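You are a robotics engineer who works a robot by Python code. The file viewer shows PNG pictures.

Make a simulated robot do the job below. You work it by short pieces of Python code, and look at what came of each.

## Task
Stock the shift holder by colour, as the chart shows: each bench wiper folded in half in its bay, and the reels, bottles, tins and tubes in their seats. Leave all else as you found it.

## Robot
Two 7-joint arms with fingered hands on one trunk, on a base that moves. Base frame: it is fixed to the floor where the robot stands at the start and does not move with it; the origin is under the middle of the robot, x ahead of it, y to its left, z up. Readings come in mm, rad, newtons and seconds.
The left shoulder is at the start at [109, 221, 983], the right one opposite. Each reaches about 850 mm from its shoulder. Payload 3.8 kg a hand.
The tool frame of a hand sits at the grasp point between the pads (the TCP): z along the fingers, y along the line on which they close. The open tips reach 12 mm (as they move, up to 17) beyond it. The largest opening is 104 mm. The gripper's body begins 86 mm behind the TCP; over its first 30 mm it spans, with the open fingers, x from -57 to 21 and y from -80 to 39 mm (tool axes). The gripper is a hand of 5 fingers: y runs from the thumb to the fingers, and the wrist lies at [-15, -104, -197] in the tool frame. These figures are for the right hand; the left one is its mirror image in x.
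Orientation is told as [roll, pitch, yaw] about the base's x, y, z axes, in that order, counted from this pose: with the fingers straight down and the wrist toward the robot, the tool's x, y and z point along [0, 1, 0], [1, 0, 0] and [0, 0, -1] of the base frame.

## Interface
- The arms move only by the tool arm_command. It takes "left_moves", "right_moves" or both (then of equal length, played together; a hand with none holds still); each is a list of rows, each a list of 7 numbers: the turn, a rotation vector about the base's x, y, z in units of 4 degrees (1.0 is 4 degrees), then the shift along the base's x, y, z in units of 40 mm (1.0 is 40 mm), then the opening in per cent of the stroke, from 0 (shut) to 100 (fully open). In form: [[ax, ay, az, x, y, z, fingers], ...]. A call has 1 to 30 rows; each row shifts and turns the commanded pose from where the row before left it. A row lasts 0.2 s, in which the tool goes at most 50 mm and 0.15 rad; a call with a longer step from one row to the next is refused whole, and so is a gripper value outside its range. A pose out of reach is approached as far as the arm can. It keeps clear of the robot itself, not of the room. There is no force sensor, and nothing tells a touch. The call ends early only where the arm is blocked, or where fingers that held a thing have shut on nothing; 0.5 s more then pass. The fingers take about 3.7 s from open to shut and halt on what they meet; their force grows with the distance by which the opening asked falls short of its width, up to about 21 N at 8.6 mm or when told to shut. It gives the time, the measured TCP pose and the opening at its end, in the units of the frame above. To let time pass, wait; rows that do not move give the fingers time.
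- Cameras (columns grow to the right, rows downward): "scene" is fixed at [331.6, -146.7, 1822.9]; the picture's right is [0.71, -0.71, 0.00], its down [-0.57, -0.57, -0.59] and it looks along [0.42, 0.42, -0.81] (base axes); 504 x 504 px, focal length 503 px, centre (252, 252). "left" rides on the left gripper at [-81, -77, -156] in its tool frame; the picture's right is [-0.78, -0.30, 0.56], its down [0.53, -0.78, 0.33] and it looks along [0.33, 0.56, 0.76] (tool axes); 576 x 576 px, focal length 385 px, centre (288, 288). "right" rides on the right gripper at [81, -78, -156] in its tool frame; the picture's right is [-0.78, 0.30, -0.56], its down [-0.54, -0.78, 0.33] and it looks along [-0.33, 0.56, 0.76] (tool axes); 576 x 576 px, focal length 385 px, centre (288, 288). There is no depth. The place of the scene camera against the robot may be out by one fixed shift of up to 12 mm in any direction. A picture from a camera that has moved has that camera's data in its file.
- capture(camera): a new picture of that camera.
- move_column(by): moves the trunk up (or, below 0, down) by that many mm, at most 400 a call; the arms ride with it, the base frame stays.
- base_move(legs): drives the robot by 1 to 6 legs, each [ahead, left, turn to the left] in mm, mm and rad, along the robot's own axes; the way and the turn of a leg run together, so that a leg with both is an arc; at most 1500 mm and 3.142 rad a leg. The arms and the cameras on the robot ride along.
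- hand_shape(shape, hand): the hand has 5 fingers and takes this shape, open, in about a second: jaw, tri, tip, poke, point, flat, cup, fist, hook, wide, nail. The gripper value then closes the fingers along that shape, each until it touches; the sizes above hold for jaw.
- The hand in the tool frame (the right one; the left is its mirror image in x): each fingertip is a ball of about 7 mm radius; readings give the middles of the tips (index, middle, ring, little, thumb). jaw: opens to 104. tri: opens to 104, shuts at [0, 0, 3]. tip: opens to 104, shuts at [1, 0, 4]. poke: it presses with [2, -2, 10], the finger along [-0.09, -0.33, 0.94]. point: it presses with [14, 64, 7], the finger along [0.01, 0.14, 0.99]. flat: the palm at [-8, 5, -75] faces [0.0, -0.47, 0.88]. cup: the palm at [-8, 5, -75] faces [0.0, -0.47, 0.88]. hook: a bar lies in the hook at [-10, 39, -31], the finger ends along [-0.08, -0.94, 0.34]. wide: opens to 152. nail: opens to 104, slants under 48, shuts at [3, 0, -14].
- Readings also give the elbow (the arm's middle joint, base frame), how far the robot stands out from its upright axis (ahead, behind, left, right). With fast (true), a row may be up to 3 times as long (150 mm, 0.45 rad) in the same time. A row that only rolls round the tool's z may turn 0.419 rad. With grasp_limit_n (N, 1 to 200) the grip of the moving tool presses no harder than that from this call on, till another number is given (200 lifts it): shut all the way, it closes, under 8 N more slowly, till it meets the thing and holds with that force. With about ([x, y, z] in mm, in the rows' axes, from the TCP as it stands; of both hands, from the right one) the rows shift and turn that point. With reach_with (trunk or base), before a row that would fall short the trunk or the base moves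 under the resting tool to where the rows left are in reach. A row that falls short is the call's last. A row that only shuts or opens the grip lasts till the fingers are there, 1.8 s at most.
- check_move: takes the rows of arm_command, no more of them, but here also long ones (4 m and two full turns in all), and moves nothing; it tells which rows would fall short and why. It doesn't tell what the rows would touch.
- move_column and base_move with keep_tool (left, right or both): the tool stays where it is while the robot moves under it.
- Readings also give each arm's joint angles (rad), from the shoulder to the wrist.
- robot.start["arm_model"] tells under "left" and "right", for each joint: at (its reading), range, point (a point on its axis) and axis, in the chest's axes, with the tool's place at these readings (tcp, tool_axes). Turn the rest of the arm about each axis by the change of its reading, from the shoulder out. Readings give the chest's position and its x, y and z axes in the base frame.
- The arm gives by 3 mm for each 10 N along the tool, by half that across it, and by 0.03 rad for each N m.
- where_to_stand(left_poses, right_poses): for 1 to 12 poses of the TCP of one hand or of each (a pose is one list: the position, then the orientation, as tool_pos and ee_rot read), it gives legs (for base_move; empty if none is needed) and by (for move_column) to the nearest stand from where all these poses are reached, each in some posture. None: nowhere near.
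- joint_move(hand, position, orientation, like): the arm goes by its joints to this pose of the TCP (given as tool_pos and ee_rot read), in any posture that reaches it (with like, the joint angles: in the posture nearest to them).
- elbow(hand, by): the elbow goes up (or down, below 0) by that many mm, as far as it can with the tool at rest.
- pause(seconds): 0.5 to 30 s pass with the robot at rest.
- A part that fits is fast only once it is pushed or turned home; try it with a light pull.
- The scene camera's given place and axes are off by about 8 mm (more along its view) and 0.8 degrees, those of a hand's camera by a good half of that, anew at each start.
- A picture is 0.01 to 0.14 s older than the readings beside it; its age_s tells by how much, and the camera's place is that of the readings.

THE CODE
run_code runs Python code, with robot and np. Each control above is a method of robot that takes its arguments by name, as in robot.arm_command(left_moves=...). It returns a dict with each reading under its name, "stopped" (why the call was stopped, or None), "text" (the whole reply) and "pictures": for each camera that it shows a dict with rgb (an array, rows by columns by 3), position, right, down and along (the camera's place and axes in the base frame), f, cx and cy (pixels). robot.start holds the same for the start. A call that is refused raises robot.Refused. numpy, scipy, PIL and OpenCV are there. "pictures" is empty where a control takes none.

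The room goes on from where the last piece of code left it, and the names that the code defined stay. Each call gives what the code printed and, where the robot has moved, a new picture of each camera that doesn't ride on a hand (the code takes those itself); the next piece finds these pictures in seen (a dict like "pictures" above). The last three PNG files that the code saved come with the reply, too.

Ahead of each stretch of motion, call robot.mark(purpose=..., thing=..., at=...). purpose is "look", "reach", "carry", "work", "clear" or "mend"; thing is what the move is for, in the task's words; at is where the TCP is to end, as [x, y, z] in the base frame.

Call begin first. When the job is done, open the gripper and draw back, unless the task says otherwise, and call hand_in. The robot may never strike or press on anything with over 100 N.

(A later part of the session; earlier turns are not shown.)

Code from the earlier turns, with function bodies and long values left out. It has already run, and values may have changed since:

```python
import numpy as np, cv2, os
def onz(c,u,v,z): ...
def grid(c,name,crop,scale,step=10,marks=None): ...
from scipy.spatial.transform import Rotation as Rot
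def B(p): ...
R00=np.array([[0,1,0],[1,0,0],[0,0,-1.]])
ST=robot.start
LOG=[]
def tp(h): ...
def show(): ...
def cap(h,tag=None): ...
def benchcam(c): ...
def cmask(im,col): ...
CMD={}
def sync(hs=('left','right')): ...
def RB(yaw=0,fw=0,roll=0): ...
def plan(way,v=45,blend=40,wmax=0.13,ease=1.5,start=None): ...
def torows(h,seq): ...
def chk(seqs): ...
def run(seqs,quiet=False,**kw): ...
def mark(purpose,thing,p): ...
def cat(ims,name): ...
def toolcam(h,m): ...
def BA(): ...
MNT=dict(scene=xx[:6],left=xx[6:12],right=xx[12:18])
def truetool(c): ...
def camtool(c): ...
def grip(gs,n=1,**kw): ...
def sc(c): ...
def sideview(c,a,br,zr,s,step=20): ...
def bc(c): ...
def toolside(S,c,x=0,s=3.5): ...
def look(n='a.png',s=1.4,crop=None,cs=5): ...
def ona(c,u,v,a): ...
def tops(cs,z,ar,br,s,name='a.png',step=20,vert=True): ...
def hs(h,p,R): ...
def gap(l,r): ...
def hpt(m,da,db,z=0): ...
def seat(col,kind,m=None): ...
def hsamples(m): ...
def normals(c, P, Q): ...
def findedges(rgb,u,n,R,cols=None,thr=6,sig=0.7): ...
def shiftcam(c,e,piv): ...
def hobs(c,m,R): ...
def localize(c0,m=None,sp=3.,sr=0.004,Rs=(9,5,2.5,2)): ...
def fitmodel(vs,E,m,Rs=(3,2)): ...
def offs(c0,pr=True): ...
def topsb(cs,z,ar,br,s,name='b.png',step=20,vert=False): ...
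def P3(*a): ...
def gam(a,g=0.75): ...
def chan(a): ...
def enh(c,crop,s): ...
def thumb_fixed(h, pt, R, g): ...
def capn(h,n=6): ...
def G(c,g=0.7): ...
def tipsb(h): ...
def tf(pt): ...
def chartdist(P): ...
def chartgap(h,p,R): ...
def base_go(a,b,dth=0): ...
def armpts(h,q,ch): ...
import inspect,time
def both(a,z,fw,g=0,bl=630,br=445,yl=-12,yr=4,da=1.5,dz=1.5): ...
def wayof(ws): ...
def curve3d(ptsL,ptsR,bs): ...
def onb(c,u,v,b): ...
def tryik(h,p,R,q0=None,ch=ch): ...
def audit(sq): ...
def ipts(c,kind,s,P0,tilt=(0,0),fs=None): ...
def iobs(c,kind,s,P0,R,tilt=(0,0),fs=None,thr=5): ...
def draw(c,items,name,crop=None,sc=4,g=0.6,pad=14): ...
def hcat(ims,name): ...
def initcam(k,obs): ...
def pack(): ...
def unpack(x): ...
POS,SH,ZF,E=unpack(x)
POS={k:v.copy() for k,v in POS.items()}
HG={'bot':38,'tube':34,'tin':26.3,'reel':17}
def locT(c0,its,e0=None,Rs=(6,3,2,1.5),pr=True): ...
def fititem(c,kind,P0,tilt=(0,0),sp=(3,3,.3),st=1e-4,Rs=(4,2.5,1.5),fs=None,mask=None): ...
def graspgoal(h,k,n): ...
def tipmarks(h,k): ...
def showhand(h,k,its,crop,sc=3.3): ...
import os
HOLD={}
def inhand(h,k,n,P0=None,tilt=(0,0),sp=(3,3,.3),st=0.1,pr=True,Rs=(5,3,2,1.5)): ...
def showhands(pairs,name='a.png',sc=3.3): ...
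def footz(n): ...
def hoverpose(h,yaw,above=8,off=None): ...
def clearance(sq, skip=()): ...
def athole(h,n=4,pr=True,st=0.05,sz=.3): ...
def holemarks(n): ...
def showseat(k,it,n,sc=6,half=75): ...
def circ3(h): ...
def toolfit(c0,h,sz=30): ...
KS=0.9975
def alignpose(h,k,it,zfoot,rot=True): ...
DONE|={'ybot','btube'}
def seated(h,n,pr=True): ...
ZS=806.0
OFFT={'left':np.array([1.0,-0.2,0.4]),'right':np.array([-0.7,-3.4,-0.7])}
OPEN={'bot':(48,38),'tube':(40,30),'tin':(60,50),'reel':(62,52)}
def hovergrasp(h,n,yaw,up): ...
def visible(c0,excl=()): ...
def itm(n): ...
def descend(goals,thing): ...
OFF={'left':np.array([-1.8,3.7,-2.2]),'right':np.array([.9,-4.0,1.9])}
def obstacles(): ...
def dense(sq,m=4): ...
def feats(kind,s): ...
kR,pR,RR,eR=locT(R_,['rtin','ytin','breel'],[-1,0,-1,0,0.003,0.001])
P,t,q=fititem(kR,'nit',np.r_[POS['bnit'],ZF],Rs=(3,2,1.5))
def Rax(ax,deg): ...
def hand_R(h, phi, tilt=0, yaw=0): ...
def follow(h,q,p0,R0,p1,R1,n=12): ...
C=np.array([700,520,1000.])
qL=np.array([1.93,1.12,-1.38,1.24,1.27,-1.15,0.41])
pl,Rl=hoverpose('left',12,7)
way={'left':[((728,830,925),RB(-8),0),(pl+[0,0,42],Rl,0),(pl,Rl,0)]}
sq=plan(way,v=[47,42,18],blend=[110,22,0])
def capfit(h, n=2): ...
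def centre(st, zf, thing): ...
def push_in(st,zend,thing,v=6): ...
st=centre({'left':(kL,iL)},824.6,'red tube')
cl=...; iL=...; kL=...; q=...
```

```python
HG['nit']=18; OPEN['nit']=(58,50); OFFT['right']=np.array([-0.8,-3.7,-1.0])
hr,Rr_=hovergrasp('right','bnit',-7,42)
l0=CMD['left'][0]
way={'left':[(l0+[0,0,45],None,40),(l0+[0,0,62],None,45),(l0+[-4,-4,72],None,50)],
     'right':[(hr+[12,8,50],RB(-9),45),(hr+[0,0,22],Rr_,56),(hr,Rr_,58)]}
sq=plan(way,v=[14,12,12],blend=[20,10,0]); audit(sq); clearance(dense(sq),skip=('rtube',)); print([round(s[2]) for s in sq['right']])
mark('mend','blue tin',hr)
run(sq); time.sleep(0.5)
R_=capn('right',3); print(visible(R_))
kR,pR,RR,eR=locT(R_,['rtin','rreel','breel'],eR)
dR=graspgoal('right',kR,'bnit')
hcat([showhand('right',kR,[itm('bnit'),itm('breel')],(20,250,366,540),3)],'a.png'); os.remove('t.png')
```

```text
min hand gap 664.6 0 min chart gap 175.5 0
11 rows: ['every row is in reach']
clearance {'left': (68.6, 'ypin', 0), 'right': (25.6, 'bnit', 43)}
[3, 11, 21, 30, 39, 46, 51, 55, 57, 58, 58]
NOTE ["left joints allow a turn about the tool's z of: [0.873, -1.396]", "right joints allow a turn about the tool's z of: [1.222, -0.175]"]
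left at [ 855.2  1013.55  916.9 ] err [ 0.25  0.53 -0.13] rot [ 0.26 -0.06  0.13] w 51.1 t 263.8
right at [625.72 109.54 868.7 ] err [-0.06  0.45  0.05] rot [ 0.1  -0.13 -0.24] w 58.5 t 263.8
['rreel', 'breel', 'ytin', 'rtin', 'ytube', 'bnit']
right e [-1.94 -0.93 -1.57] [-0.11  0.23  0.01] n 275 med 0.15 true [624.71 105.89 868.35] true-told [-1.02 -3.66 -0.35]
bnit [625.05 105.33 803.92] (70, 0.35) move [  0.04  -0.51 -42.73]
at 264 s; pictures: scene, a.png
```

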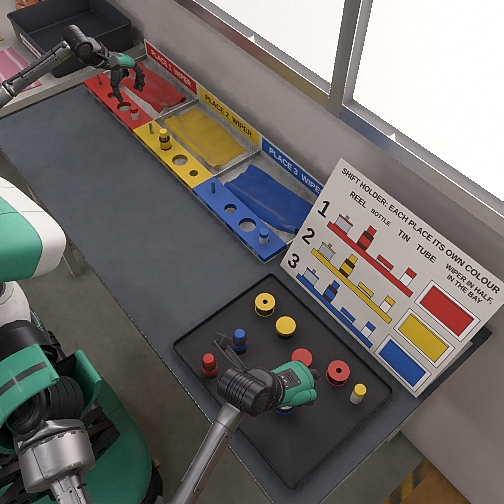

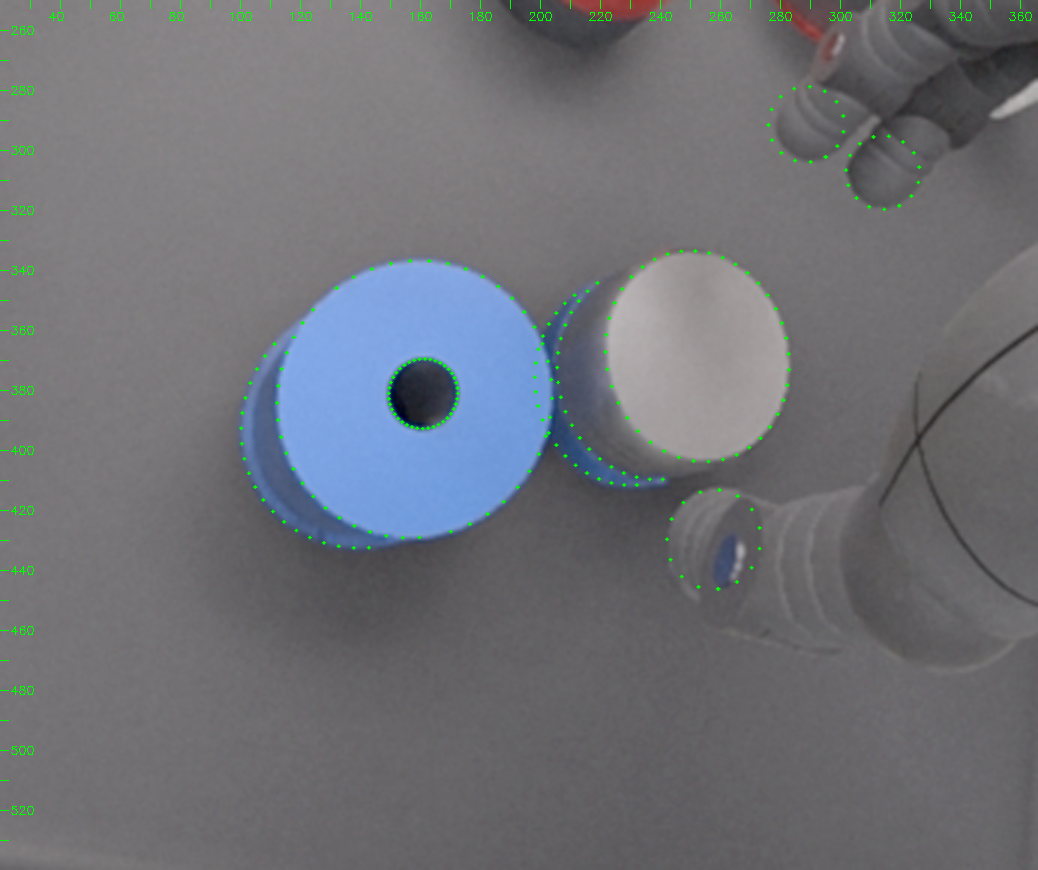

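```python
def descend(goals,thing,purpose='reach'):
    way={h:[(CMD[h][0]+d*[1,1,0]+[0,0,d[2]*0.35],None,OPEN[n[1:]][0]-2),(CMD[h][0]+d,None,OPEN[n[1:]][1])] for h,(n,d) in goals.items()}
    sq=plan(way,v=[18,15],blend=8); audit(sq); clearance(sq,skip=[n for n,d in goals.values()])
    mark(purpose,thing,list(way.values())[0][-1][0]); run(sq)
descend({'right':('bnit',dR)},'blue tin','mend')
R_=capn('right',2); kR,pR,RR,eR=locT(R_,['rtin','rreel','breel'],eR); dR=graspgoal('right',kR,'bnit')
if np.abs(dR).max()<1.3:
    grip({'right':0},1,grasp_limit_n=14); print(ST['right_fingertips'])
    grip({'right':0},1); print(ST['right_fingertips'])
    R_=capn('right',3); kR,pR,RR,eR=locT(R_,['rtin','rreel','breel'],eR); iR=inhand('right',kR,'bnit',st=.02); im0=showhand('right',kR,[iR],(170,270,366,450),4.5)
    sq=plan({'right':[(CMD['right'][0]+[0,0,14],None,0)]},v=6,ease=1); run(sq); print(ST['right_fingertips'])
    R_=capn('right',3); kR,pR,RR,eR=locT(R_,['rtin','rreel','breel'],eR); u=RR@HOLD['right']['u']
    iR=inhand('right',kR,'bnit',pR+RR@HOLD['right']['P'],u[:2]/u[2],st=.02)
    hcat([im0,showhand('right',kR,[iR],(170,270,366,450),4.5)],'a.png'); os.remove('t.png')
```

```text
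min hand gap 724.9 0 min chart gap 185.9 4
5 rows: ['every row is in reach']
clearance {'right': (13.2, 'breel', 4)}
NOTE ["right joints allow a turn about the tool's z of: [1.396, -0.175]"]
right at [626.13 109.49 826.7 ] err [0.31 0.91 0.78] rot [ 0.1  -0.13 -0.24] w 52.2 t 265.3
right e [-1.88 -0.9  -1.87] [-0.17  0.25  0.03] n 276 med 0.16 true [625.2  105.95 825.97] true-told [-0.94 -3.54 -0.73]
bnit [625.09 105.57 803.93] (67, 0.43) move [-0.42 -0.33 -0.34]
NOTE ["right joints allow a turn about the tool's z of: [1.396, -0.175]"]
right at [626.33 109.51 826.5 ] err [0.51 0.93 0.58] rot [ 0.1  -0.13 -0.24] w 35.0 t 266.8
[[9.7, 23.2, 4.4], [-9.0, 24.0, 4.7], [-23.8, -7.8, -60.4], [-35.5, -7.6, -65.6], [-0.2, -25.9, 3.0]]
NOTE ["right joints allow a turn about the tool's z of: [1.396, -0.175]"]
right at [626.34 109.41 826.5 ] err [0.52 0.83 0.58] rot [ 0.1  -0.13 -0.24] w 34.8 t 267.1
[[9.7, 23.2, 4.4], [-9.0, 24.0, 4.7], [-23.5, -7.1, -62.9], [-36.1, -6.7, -68.1], [-0.2, -25.9, 3.0]]
right e [-1.94 -0.84 -1.72] [-0.16  0.25  0.03] n 281 med 0.18 true [625.4  105.95 825.83] true-told [-0.94 -3.45 -0.67]
bnit foot [625.56 105.45 803.96] tilt deg [1.7  0.75] (52, 0.28) in tool [-0.44  0.14 21.87] [ 0.02  0.03 -1.  ] at tips [-0.17  0.71  3.88]
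NOTE ["right joints allow a turn about the tool's z of: [1.396, -0.175]"]
right at [626.26 109.2  840.3 ] err [0.44 0.62 0.38] rot [ 0.1  -0.13 -0.24] w 34.8 t 268.3
[[9.7, 23.2, 4.4], [-9.0, 24.0, 4.7], [-24.9, -4.4, -64.6], [-37.3, -7.2, -70.7], [-0.2, -25.9, 3.0]]
right e [-2.06 -0.87 -1.9 ] [-0.1   0.21  0.02] n 281 med 0.15 true [625.01 105.54 839.74] true-told [-1.25 -3.66 -0.56]
bnit foot [625.09 105.27 817.91] tilt deg [1.79 0.88] (67, 0.31) in tool [-0.24  0.02 21.83] [ 0.02  0.03 -1.  ] at tips [0.09 0.61 3.84]
at 268 s; pictures: scene, a.png
```

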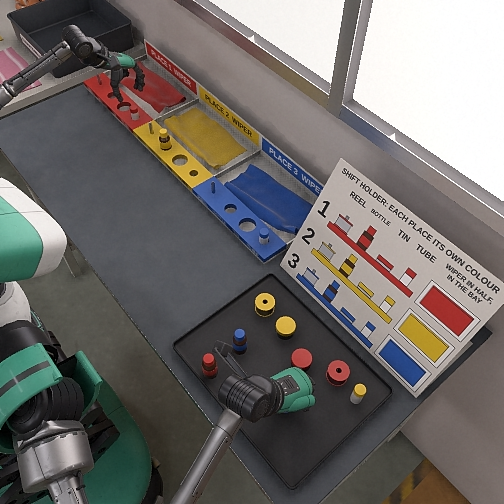

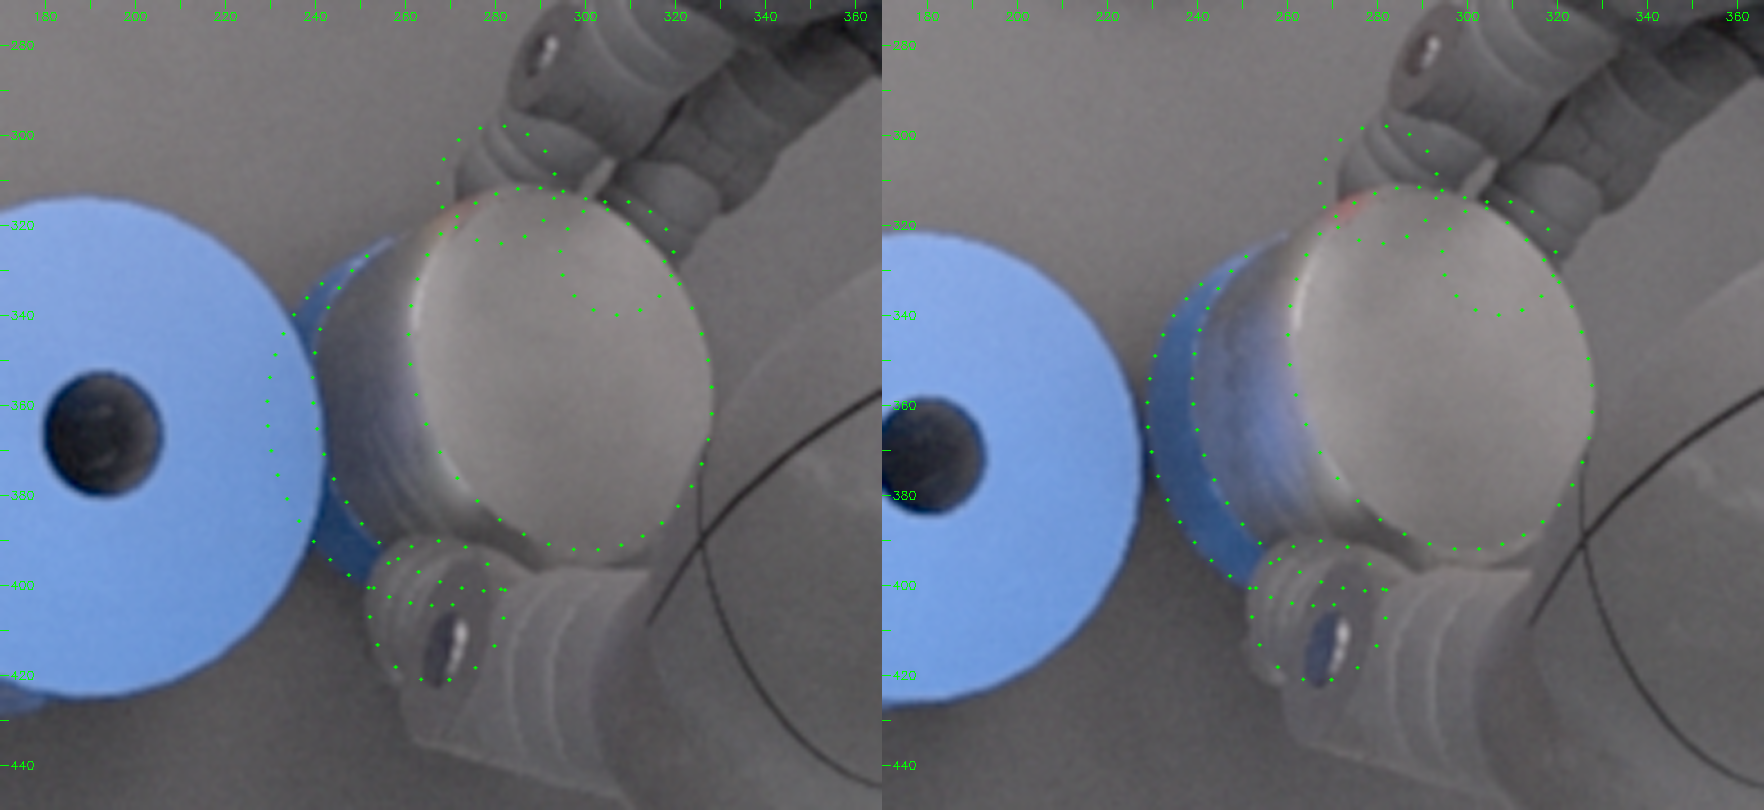

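```python
C=np.array([715,500,1000.]); RRh=hand_R('right',-90); RLh=hand_R('left',-15)
def slerp(R0,R1,t): return Rot.from_rotvec(Rot.from_matrix(R1@R0.T).as_rotvec()*t).as_matrix()@R0
r0,R0r,_=CMD['right']; l0,R0l,_=CMD['left']
way={'right':[(r0+[2,3,95],slerp(R0r,RRh,0.03),0),((680,300,995),slerp(R0r,RRh,0.5),0),(C+[0,-20,0],slerp(R0r,RRh,0.96),0),(C,RRh,0)],
     'left':[(l0+[-40,-20,40],slerp(R0l,RLh,0.05),56),((745,820,1000),slerp(R0l,RLh,0.55),62),(C+[0,110,0],RLh,62),(C+[0,72,0],RLh,62)]}
sq=plan(way,v=[25,36,36,16],blend=[40,80,25,0],wmax=0.11); audit(sq); clearance(dense(sq))
for h in sq:
    q=np.array(ST[h+'_joint angles']); lo=[]
    for p,R,g in sq[h]:
        q,e,el,mg=tryik(h,p,R,q); a,r=hs(h,p,R); lo.append((e,mg,int(el[2]),int((a[:,2]-r).min())))
    print(h,lo)
fin={h:sq[h][-1] for h in sq}
r=robot.check_move(left_moves=torows('left',sq['left'][1::2]+[fin['left'],(C+[0,15,0],RLh,62)]),right_moves=torows('right',sq['right'][1::2]+[fin['right'],fin['right']])); print(r['text'])
```

```text
min hand gap 122.0 23 min chart gap 157.2 23
24 rows: ['every row is in reach']
clearance {'right': (10.0, 'breel', 5), 'left': (45.7, 'rtube', 0)}
right [(np.float64(0.0), 0.29, 948, 867), (np.float64(0.0), 0.3, 953, 889), (np.float64(0.0), 0.31, 958, 913), (np.float64(0.0), 0.35, 969, 938), (np.float64(0.0), 0.42, 984, 956), (np.float64(0.0), 0.37, 997, 962), (np.float64(0.0), 0.34, 1009, 966), (np.float64(0.0), 0.32, 1020, 970), (np.float64(0.0), 0.3, 1029, 973), (np.float64(0.0), 0.29, 1037, 977), (np.float64(0.0), 0.29, 1044, 979), (np.float64(0.0), 0.3, 1048, 980), (np.float64(0.0), 0.32, 1052, 980), (np.float64(0.0), 0.35, 1054, 979), (np.float64(0.0), 0.38, 1054, 977), (np.float64(0.0), 0.43, 1054, 974), (np.float64(0.0), 0.49, 1052, 971), (np.float64(0.0), 0.55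, 1051, 968), (np.float64(0.0), 0.62, 1048, 966), (np.float64(0.0), 0.67, 1046, 963), (np.float64(0.0), 0.7, 1043, 961), (np.float64(0.0), 0.71, 1042, 959), (np.float64(0.0), 0.72, 1041, 957), (np.float64(0.0), 0.72, 1041, 957)]
left [(np.float64(0.0), 0.77, 1023, 939), (np.float64(0.0), 0.74, 1024, 948), (np.float64(0.0), 0.71, 1026, 959), (np.float64(0.0), 0.67, 1027, 970), (np.float64(0.0), 0.65, 1026, 979), (np.float64(0.0), 0.65, 1024, 983), (np.float64(0.0), 0.66, 1022, 986), (np.float64(0.0), 0.68, 1019, 989), (np.float64(0.0), 0.7, 1017, 992), (np.float64(0.0), 0.74, 1014, 995), (np.float64(0.0), 0.79, 1011, 997), (np.float64(0.0), 0.81, 1008, 997), (np.float64(0.0), 0.75, 1005, 997), (np.float64(0.0), 0.7, 1003, 997), (np.float64(0.0), 0.64, 1001, 993), (np.float64(0.0), 0.58, 999, 986), (np.float64(0.0), 0.53, 997, 980), (np.float64(0.0), 0.47, 995, 972), (np.float64(0.0), 0.43, 993, 965), (np.float64(0.0), 0.38, 991, 958), (np.float64(0.0), 0.35, 991, 952), (np.float64(0.0), 0.33, 996, 950), (np.float64(0.0), 0.33, 995, 949), (np.float64(0.0), 0.33, 995, 949)]
every row is in reach
left fingertips at the last pose, as now bent (base frame): [[798.0, 431.0, 1000.0], [794.0, 432.0, 982.0], [757.0, 496.0, 977.0], [753.0, 501.0, 966.0], [732.0, 439.0, 1008.0]]
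right fingertips at the last pose, as now bent (base frame): [[773.0, 427.0, 976.0], [755.0, 429.0, 976.0], [732.0, 362.0, 1006.0], [719.0, 357.0, 1007.0], [764.0, 427.0, 1026.0]]
at 268 s; pictures: scene
```

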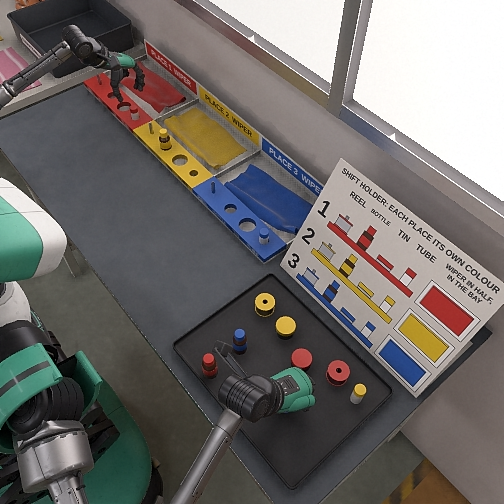

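```python
mark('mend','blue tin',C)
r=run(sq); time.sleep(0.3); show()
L=capn('left',3);R_=capn('right',3);S=cap('scene')
cat([grid(G(L,0.7),'b.png',(0,0,576,576),1.5,20),grid(G(R_,0.7),'b.png',(0,0,576,576),1.5,20)],'b.png')
grid(S,'c.png',(120,150,280,290),6)
print(ST['right_fingertips'])
```

```text
NOTE ["left joints allow a turn about the tool's z of: [6.283, -2.443]", "right joints allow a turn about the tool's z of: [6.283, -1.396]"]
right at [715.33 500.62 999.7 ] err [ 0.33  0.62 -0.3 ] rot [ 0.01 -0.1   0.26] w 34.8 t 273.5
left at [715.65 571.93 999.7 ] err [ 0.65 -0.07 -0.3 ] rot [-0.01 -0.1  -0.07] w 62.1 t 273.5
t 273.5 base [163.26 546.13] 0.15
left [715.65 571.93 999.7 ] [-90.01  14.9   -0.08] w 62.1 q [ 2.1   1.2  -1.66  2.18  1.48 -0.18  1.96] el [ 402. 1024. 1002.]
right [715.33 500.62 999.7 ] [94.88 89.9   5.14] w 34.8 q [ 2.25  0.96 -1.63  1.74 -0.66  1.11 -0.9 ] el [ 452.   96. 1041.]
[[9.7, 23.2, 4.4], [-9.0, 24.0, 4.7], [-24.9, -4.4, -64.6], [-37.3, -7.2, -70.7], [-0.2, -25.9, 3.0]]
at 274 s; pictures: scene, b.png, c.png
```

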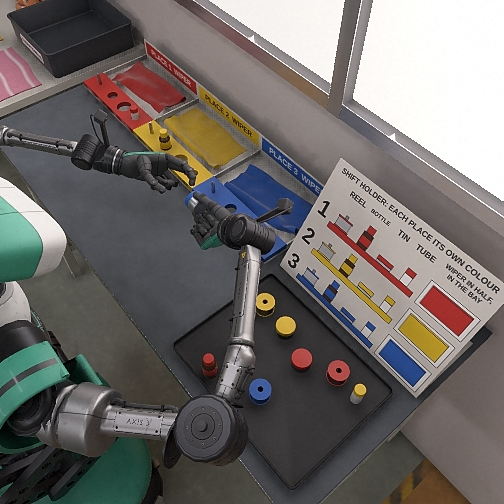

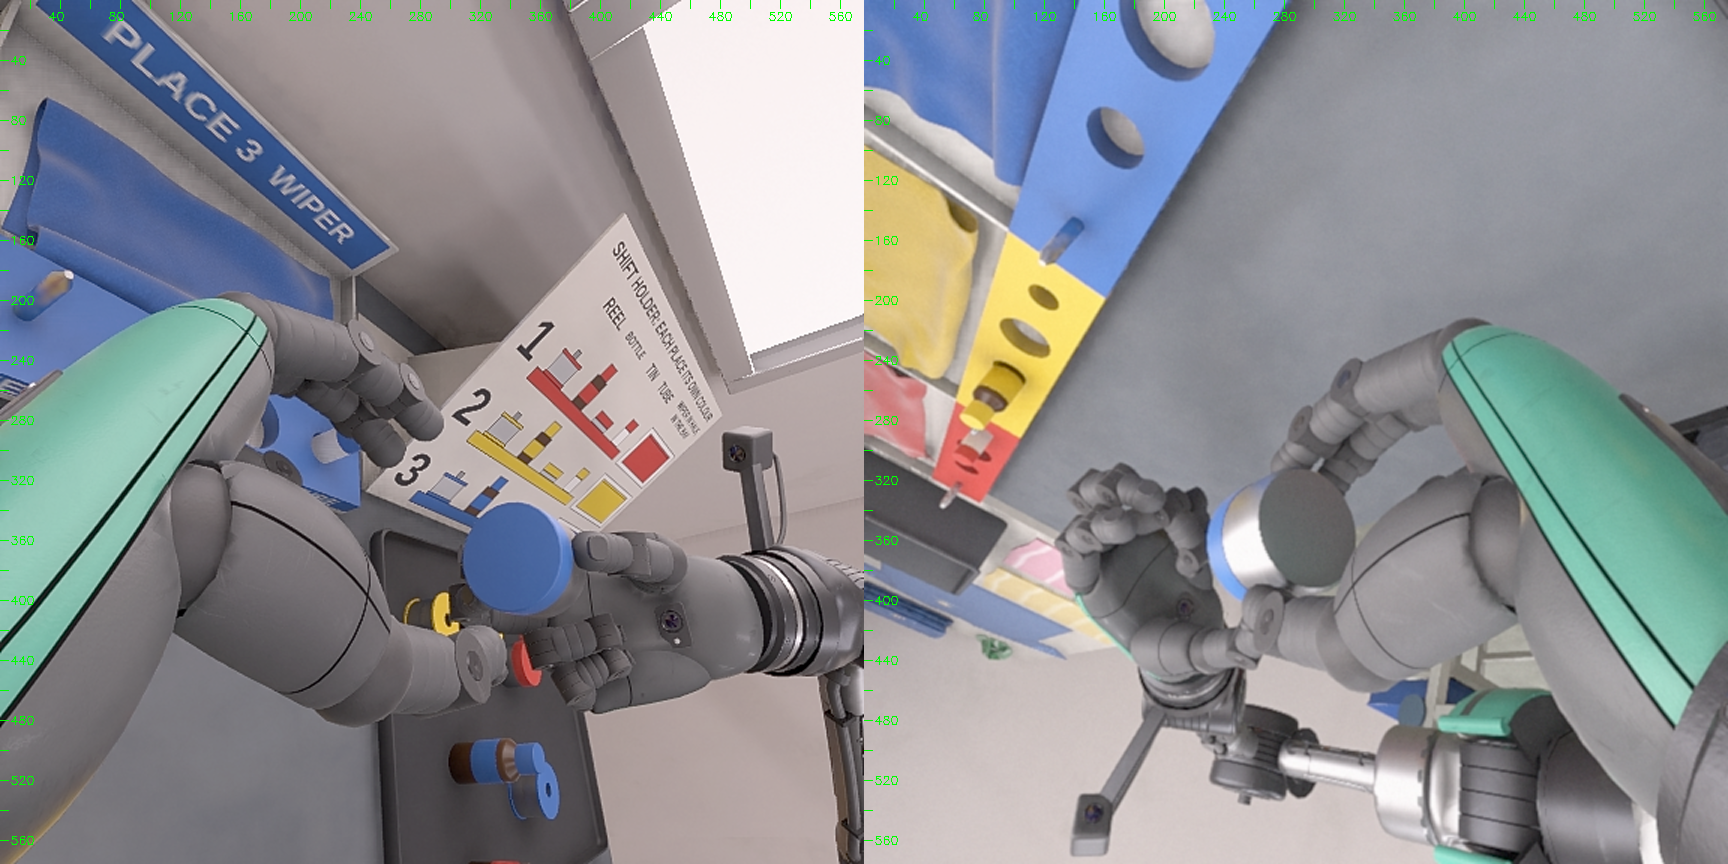

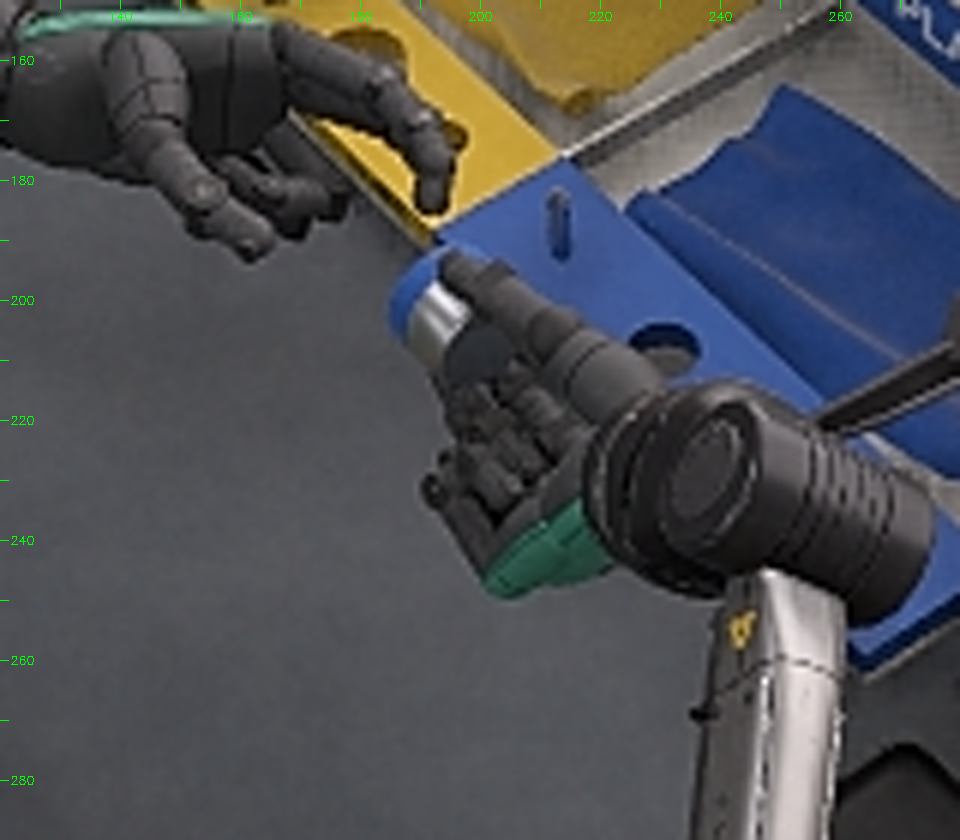

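```python
def tcam(c0):
    tc=toolcam(c0['cam'],MNT[c0['cam']]); k=dict(c0)
    for key in('position','right','down','along'): k[key]=R00@np.array(tc[key])
    return k
kT=tcam(L)
P0=onz(kT,513/1.5,556/1.5,-50)-[0,0,30]; print(P0)
P,t,q=fititem(kT,'tin',P0,(0,0),(10,10,10),.05,(5,3,2,1.5),fs=[0,1]); u=np.r_[t,1];u/=np.linalg.norm(u)
print('foot',P,'lid top',P+30*u,np.degrees(t),q)
# cross-check by the right camera's fit to the holder
kR,e,q=localize(R_); pR,RR=truetool(kR); print('right',pR,q, 'lid top',pR+RR@HOLD['right']['P'],RR@HOLD['right']['u'])
pL,RL=truetool(bc(L)); print('left',pL,'lid top',pL+RL@R00.T@(P+30*u), RL@R00.T@u)
draw(kT,[('tin',SH['tin'],P,t)],'a.png',sc=7,pad=30);
```

```text
[ -2.67  -3.21 -80.  ]
foot [ -0.52  -0.45 -85.44] lid top [  0.37   0.05 -55.46] [1.7  0.95] (57, 0.16)
right [717.42 497.67 999.11] (556, 0.23) lid top [717.12 519.5  999.03] [ 0.02 -1.   -0.03]
left [715.52 575.1  998.62] lid top [716.06 519.64 998.37] [ 0.02  1.   -0.02]
at 274 s; pictures: a.png
```

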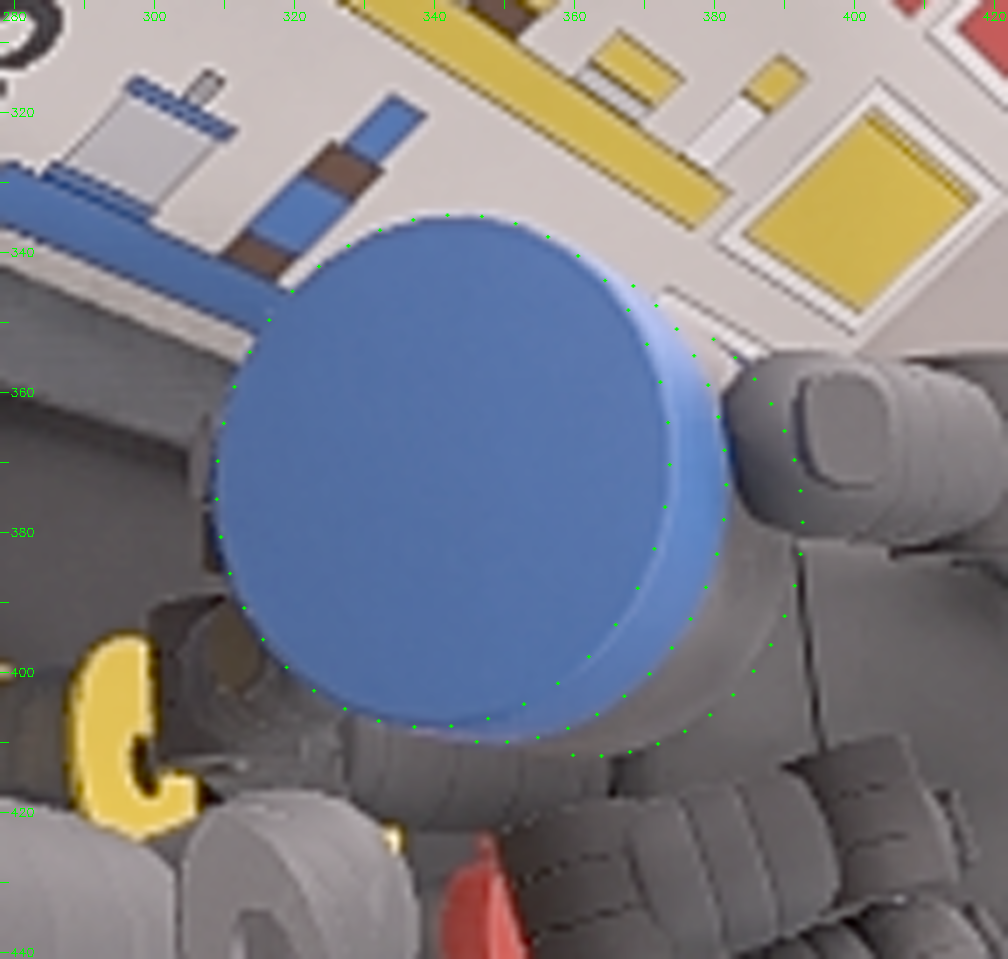

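```python
HG['tin']=19
l0,Rl0,_=CMD['left']; goal=l0+Rl0@R00.T@np.array([-0.2,-0.1,-62.8])
sq=plan({'left':[(l0+(goal-l0)*0.6,None,60),(goal,None,52)]},v=[16,9],blend=8); audit(sq)
mark('mend','blue tin',goal)
run(sq); time.sleep(0.3)
L=capn('left',3);R_=capn('right',3); kT=tcam(L)
P,t,q=fititem(kT,'tin',np.array([0,0,-22.7]),t,(5,5,5),.03,(5,3,2,1.5),fs=[0,1]); u=np.r_[t,1];u/=np.linalg.norm(u)
print('foot',P,'lid top',P+30*u,'at tips',P+19*u,np.degrees(t),q); print(tipsb('left'),tipsb('right'),B(tp('right'))-CMD['right'][0])
hcat([draw(kT,[('tin',SH['tin'],P,t)],'a.png',crop=(200,260,420,470),sc=4),grid(G(R_,.7),'a.png',(160,260,380,470),4)],'a.png')
```

```text
min hand gap 61.3 6 min chart gap 157.2 0
7 rows: ['every row is in reach']
NOTE ["left joints allow a turn about the tool's z of: [6.283, -2.443]"]
left at [715.01 509.53 999.5 ] err [ 0.18  0.33 -0.65] rot [-0.01 -0.1  -0.07] w 53.4 t 275.4
foot [ -0.76  -1.14 -22.95] lid top [-0.66 -0.52  7.04] at tips [-0.7  -0.75 -3.95] [0.18 1.2 ] (58, 0.18)
[[ 750.5  505.7 1000.2]
 [ 745.5  505.1  982.4]
 [ 681.5  506.8 1008.3]] [[ 725.1  504.9  976.5]
 [ 706.4  504.9  976.6]
 [ 713.8  503.3 1025.6]] [ 0.35  0.42 -0.3 ]
at 275 s; pictures: scene, a.png
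```

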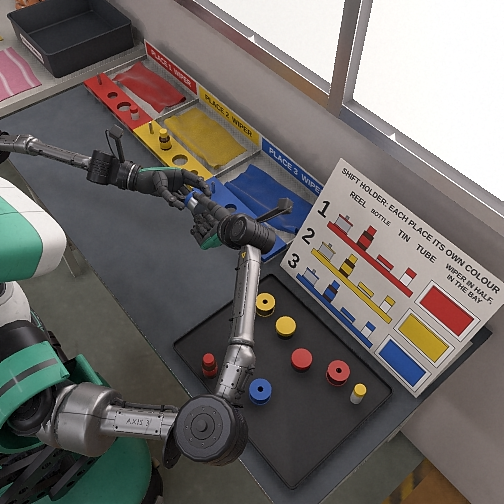

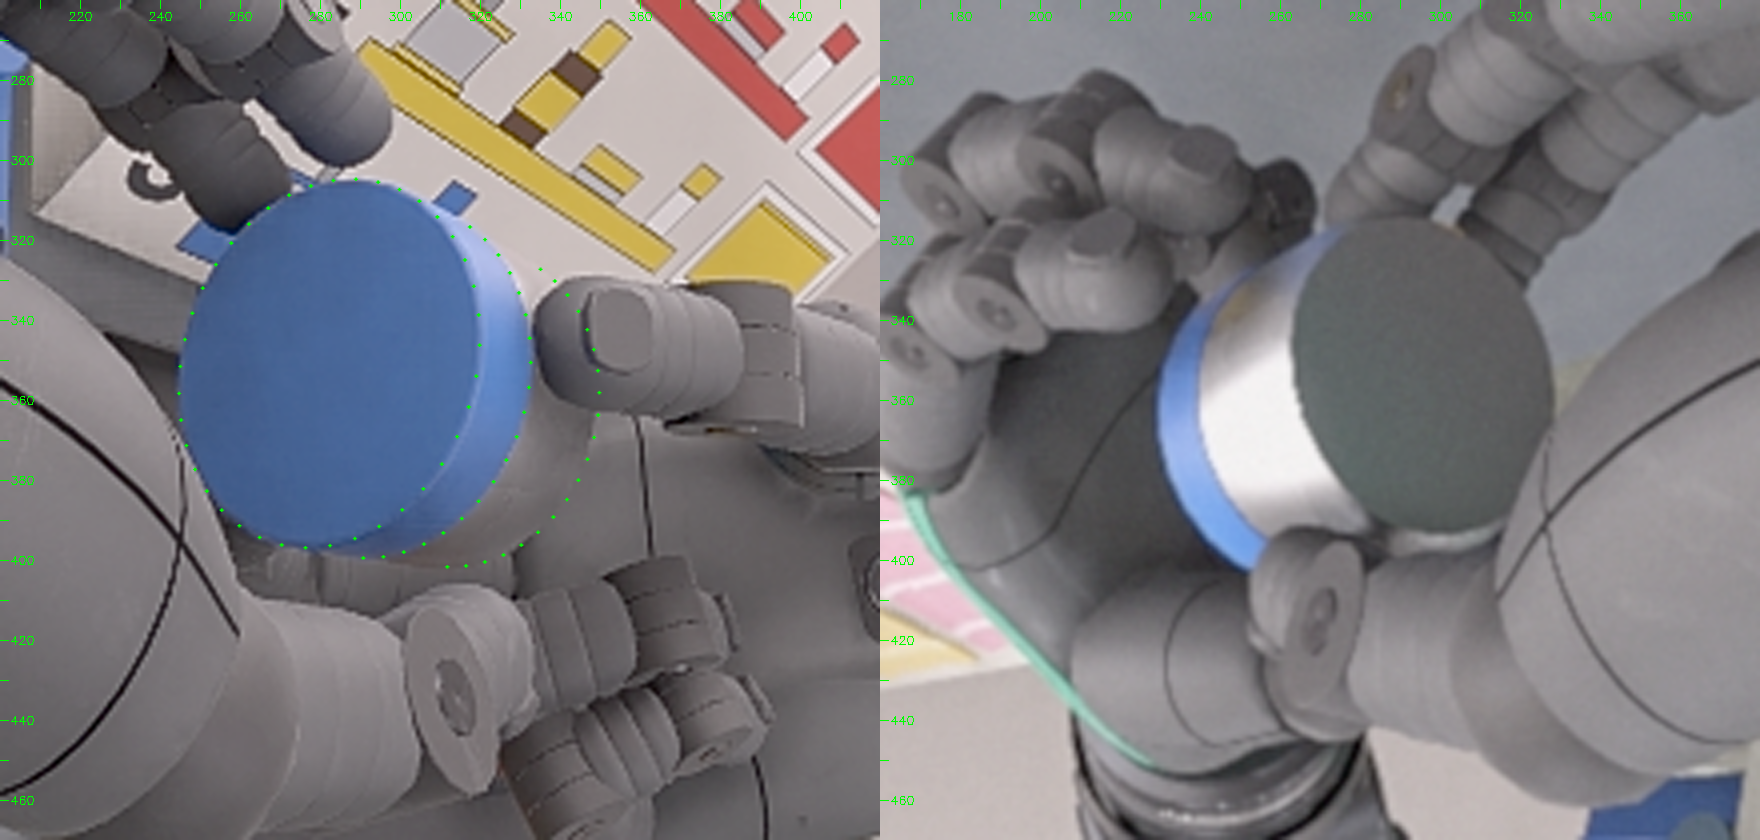

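```python
grip({'left':0},1,grasp_limit_n=14); grip({'left':0},1); print(ST['left_fingertips'],circ3('left'),ST['right_width'])
L=capn('left',2); kT=tcam(L)
P,t,q=fititem(kT,'tin',P,t,(5,5,5),.03,(4,3,2,1.5),fs=[0,1]); u=np.r_[t,1];u/=np.linalg.norm(u); print('foot',P,'at tips',P+19*u,np.degrees(t),q)
im0=draw(kT,[('tin',SH['tin'],P,t)],'a.png',crop=(200,260,420,470),sc=4)
if 30<ST['left_width']<41:
    grip({'right':56},1); time.sleep(0.2); HOLD.pop('right'); POS.pop('bnit')
    L=capn('left',2); kT=tcam(L)
    P,t,q=fititem(kT,'tin',P,t,(5,5,5),.03,(4,3,2,1.5),fs=[0,1]); u=np.r_[t,1];u/=np.linalg.norm(u); print('foot',P,'at tips',P+19*u,np.degrees(t),q,ST['left_width'])
    HOLD['left']=dict(n='btin',P=R00.T@P,u=R00.T@u); POS['btin']=np.array([0.,0.])
    hcat([im0,draw(kT,[('tin',SH['tin'],P,t)],'a.png',crop=(200,260,420,470),sc=4)],'a.png')
```

```text
NOTE ["left joints allow a turn about the tool's z of: [6.283, -2.443]"]
left at [715.52 509.48 999.8 ] err [ 0.68  0.28 -0.35] rot [-0.01 -0.1  -0.07] w 34.8 t 276.9
NOTE ["left joints allow a turn about the tool's z of: [6.283, -2.443]"]
left at [ 715.59  509.69 1000.2 ] err [0.76 0.49 0.05] rot [-0.01 -0.1  -0.07] w 34.6 t 277.2
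[[-9.4, 24.0, 4.0], [8.7, 24.7, 4.3], [25.6, -7.0, -61.9], [35.9, -7.5, -68.3], [0.5, -25.6, 2.4]] (array([0.58, 0.2 ]), 25.8) 33.2
foot [ -0.77  -0.55 -23.13] at tips [-0.97  0.02 -4.14] [-0.61  1.74] (55, 0.21)
NOTE ["right joints allow a turn about the tool's z of: [6.283, -1.396]"]
right at [715.35 500.42 999.8 ] err [ 0.35  0.42 -0.2 ] rot [-0.02 -0.22  0.37] w 58.5 t 278.9
foot [ -0.69  -0.63 -23.08] at tips [-0.95 -0.13 -4.09] [-0.78  1.5 ] (55, 0.18) 34.6
at 279 s; pictures: scene, a.png
```

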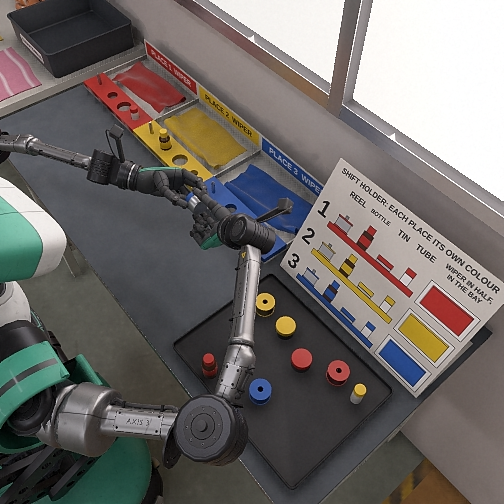

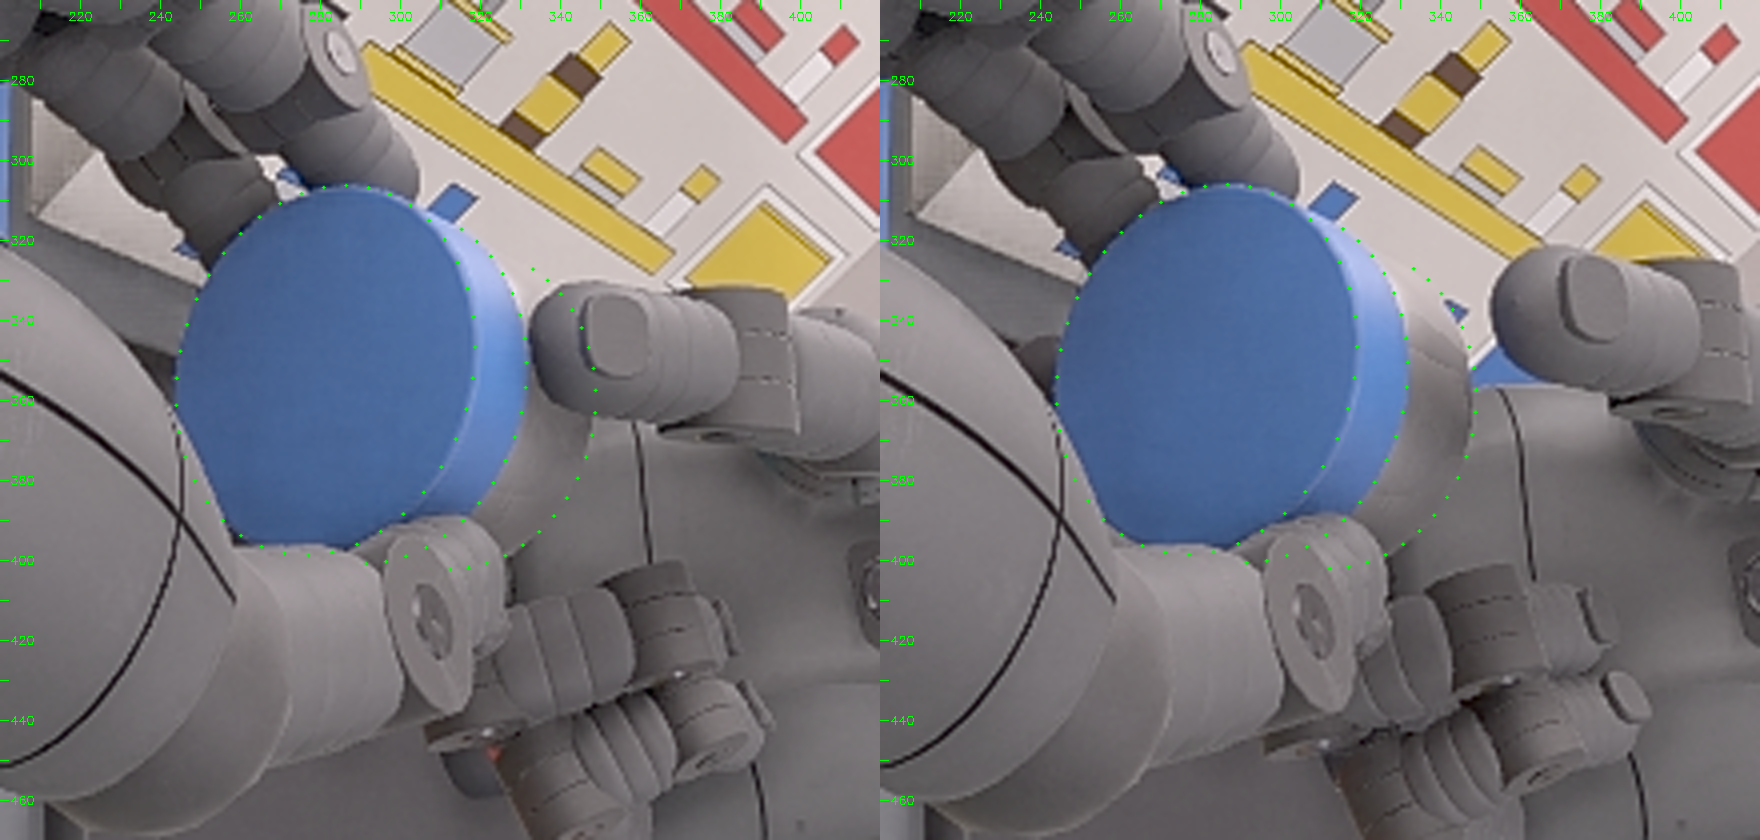

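```python
OFF['left']=np.array([-0.3,2.5,-1.2])
pl,Rl=hoverpose('left',-15,7); hr,Rr_=hovergrasp('right','breel',-14,48)
r0,R0r,_=CMD['right']; l0,R0l,_=CMD['left']
way={'right':[(r0+[0,-55,0],R0r,58),((670,290,1000),slerp(R0r,Rr_,0.5),62),(hr+[3,5,75],slerp(R0r,Rr_,0.97),62),(hr,Rr_,62)],
     'left':[(l0+[0,12,0],R0l,0),((785,530,985),slerp(R0l,Rl,0.5),0),(pl+[-3,0,70],Rl,0),(pl,Rl,0)]}
sq=plan(way,v=[18,36,36,20],blend=[14,80,30,0],wmax=0.11); audit(sq); clearance(dense(sq))
for h in sq:
    q=np.array(ST[h+'_joint angles']); lo=[]
    for p,R,g in sq[h]:
        q,e,el,mg=tryik(h,p,R,q); a,r=hs(h,p,R); lo.append((float(e),mg,int(el[2]),int((a[:,2]-r).min())))
    print(h,lo)
print([np.round(sq['right'][i][0]-sq['left'][i][0],0).tolist() for i in range(7)])
```

```text
min hand gap 68.1 0 min chart gap 112.7 24
25 rows: ['every row is in reach']
clearance {'right': (31.2, 'breel', 99), 'left': (32.4, 'btube', 87)}
right [(0.0, 0.72, 1040, 957), (0.0, 0.72, 1038, 957), (0.0, 0.72, 1035, 957), (0.0, 0.71, 1034, 959), (0.0, 0.66, 1038, 963), (0.0, 0.59, 1041, 966), (0.0, 0.52, 1044, 969), (0.0, 0.45, 1047, 973), (0.0, 0.4, 1049, 976), (0.0, 0.35, 1051, 979), (0.0, 0.32, 1051, 981), (0.0, 0.29, 1050, 983), (0.0, 0.27, 1048, 984), (0.0, 0.25, 1045, 984), (0.0, 0.24, 1040, 984), (0.0, 0.24, 1033, 982), (0.0, 0.25, 1025, 980), (0.0, 0.26, 1016, 977), (0.0, 0.28, 1005, 974), (0.0, 0.31, 992, 970), (0.0, 0.27, 975, 956), (0.0, 0.22, 963, 936), (0.0, 0.18, 957, 916), (0.0, 0.15, 951, 899), (0.0, 0.14, 949, 892)]
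left [(0.0, 0.35, 978, 950), (0.0, 0.35, 979, 950), (0.0, 0.34, 981, 950), (0.0, 0.36, 992, 952), (0.0, 0.42, 1005, 958), (0.0, 0.47, 1012, 964), (0.0, 0.52, 1017, 970), (0.0, 0.58, 1022, 976), (0.0, 0.63, 1028, 982), (0.0, 0.69, 1034, 986), (0.0, 0.75, 1041, 987), (0.0, 0.77, 1048, 986), (0.0, 0.75, 1055, 985), (0.0, 0.73, 1062, 982), (0.0, 0.71, 1068, 979), (0.0, 0.69, 1074, 974), (0.0, 0.68, 1080, 969), (0.0, 0.67, 1084, 963), (0.0, 0.66, 1087, 957), (0.0, 0.64, 1089, 949), (0.0, 0.58, 1086, 933), (0.0, 0.57, 1079, 913), (0.0, 0.57, 1072, 895), (0.0, 0.58, 1066, 878), (0.0, 0.58, 1063, 872)]
[[0.0, -16.0, -0.0], [0.0, -36.0, -0.0], [0.0, -58.0, -0.0], [-6.0, -84.0, 1.0], [-19.0, -103.0, 2.0], [-31.0, -121.0, 4.0], [-44.0, -139.0, 6.0]]
at 279 s; pictures: scene
```

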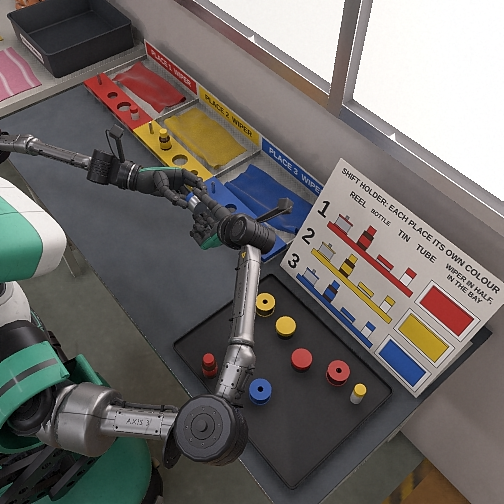

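```python
mark('carry','blue tin',pl)
r=run(sq); time.sleep(0.3)
if not r.get('stopped'):
    cl,kL,iL=athole('left',st=0.03,sz=1); toolfit(cl,'left'); print(circ3('left'))
    hcat([showseat(kL,iL,'btin',5.5,80),grid(cl,'a.png',(0,0,576,576),1.45,20)],'a.png')
```

```text
NOTE ["left joints allow a turn about the tool's z of: [1.222, -1.047]", "right joints allow a turn about the tool's z of: [0.873, -0.349]"]
right at [602.06 156.25 873.9 ] err [0.18 0.22 0.25] rot [ 0.08 -0.14  0.06] w 65.2 t 284.3
left at [854.7  496.52 852.9 ] err [ 0.26 -0.25 -0.68] rot [-0.12  0.05  0.02] w 34.0 t 284.3
btin foot [854.36 499.16 826.91] tilt deg [ 0.92 -0.01] (62, 0.25) in tool [-0.4  -0.52 23.68] [ 0.02 -0.   -1.  ] at tips [ 0.01 -0.52  4.68]
left loc (143, 0.17) true-told [ 0.51  2.4  -2.32] slip [0.24 0.18 0.6 ] | foot-seat [ 1.19 -0.34  4.61]
left foot [-0.21 -0.39 24.07] u [  1.07   0.17 -57.29] tips [ 0.17 -0.33  3.7 ] (62, 0.29)
(array([0.64, 0.22]), 25.82)
at 284 s; pictures: scene, a.png
```

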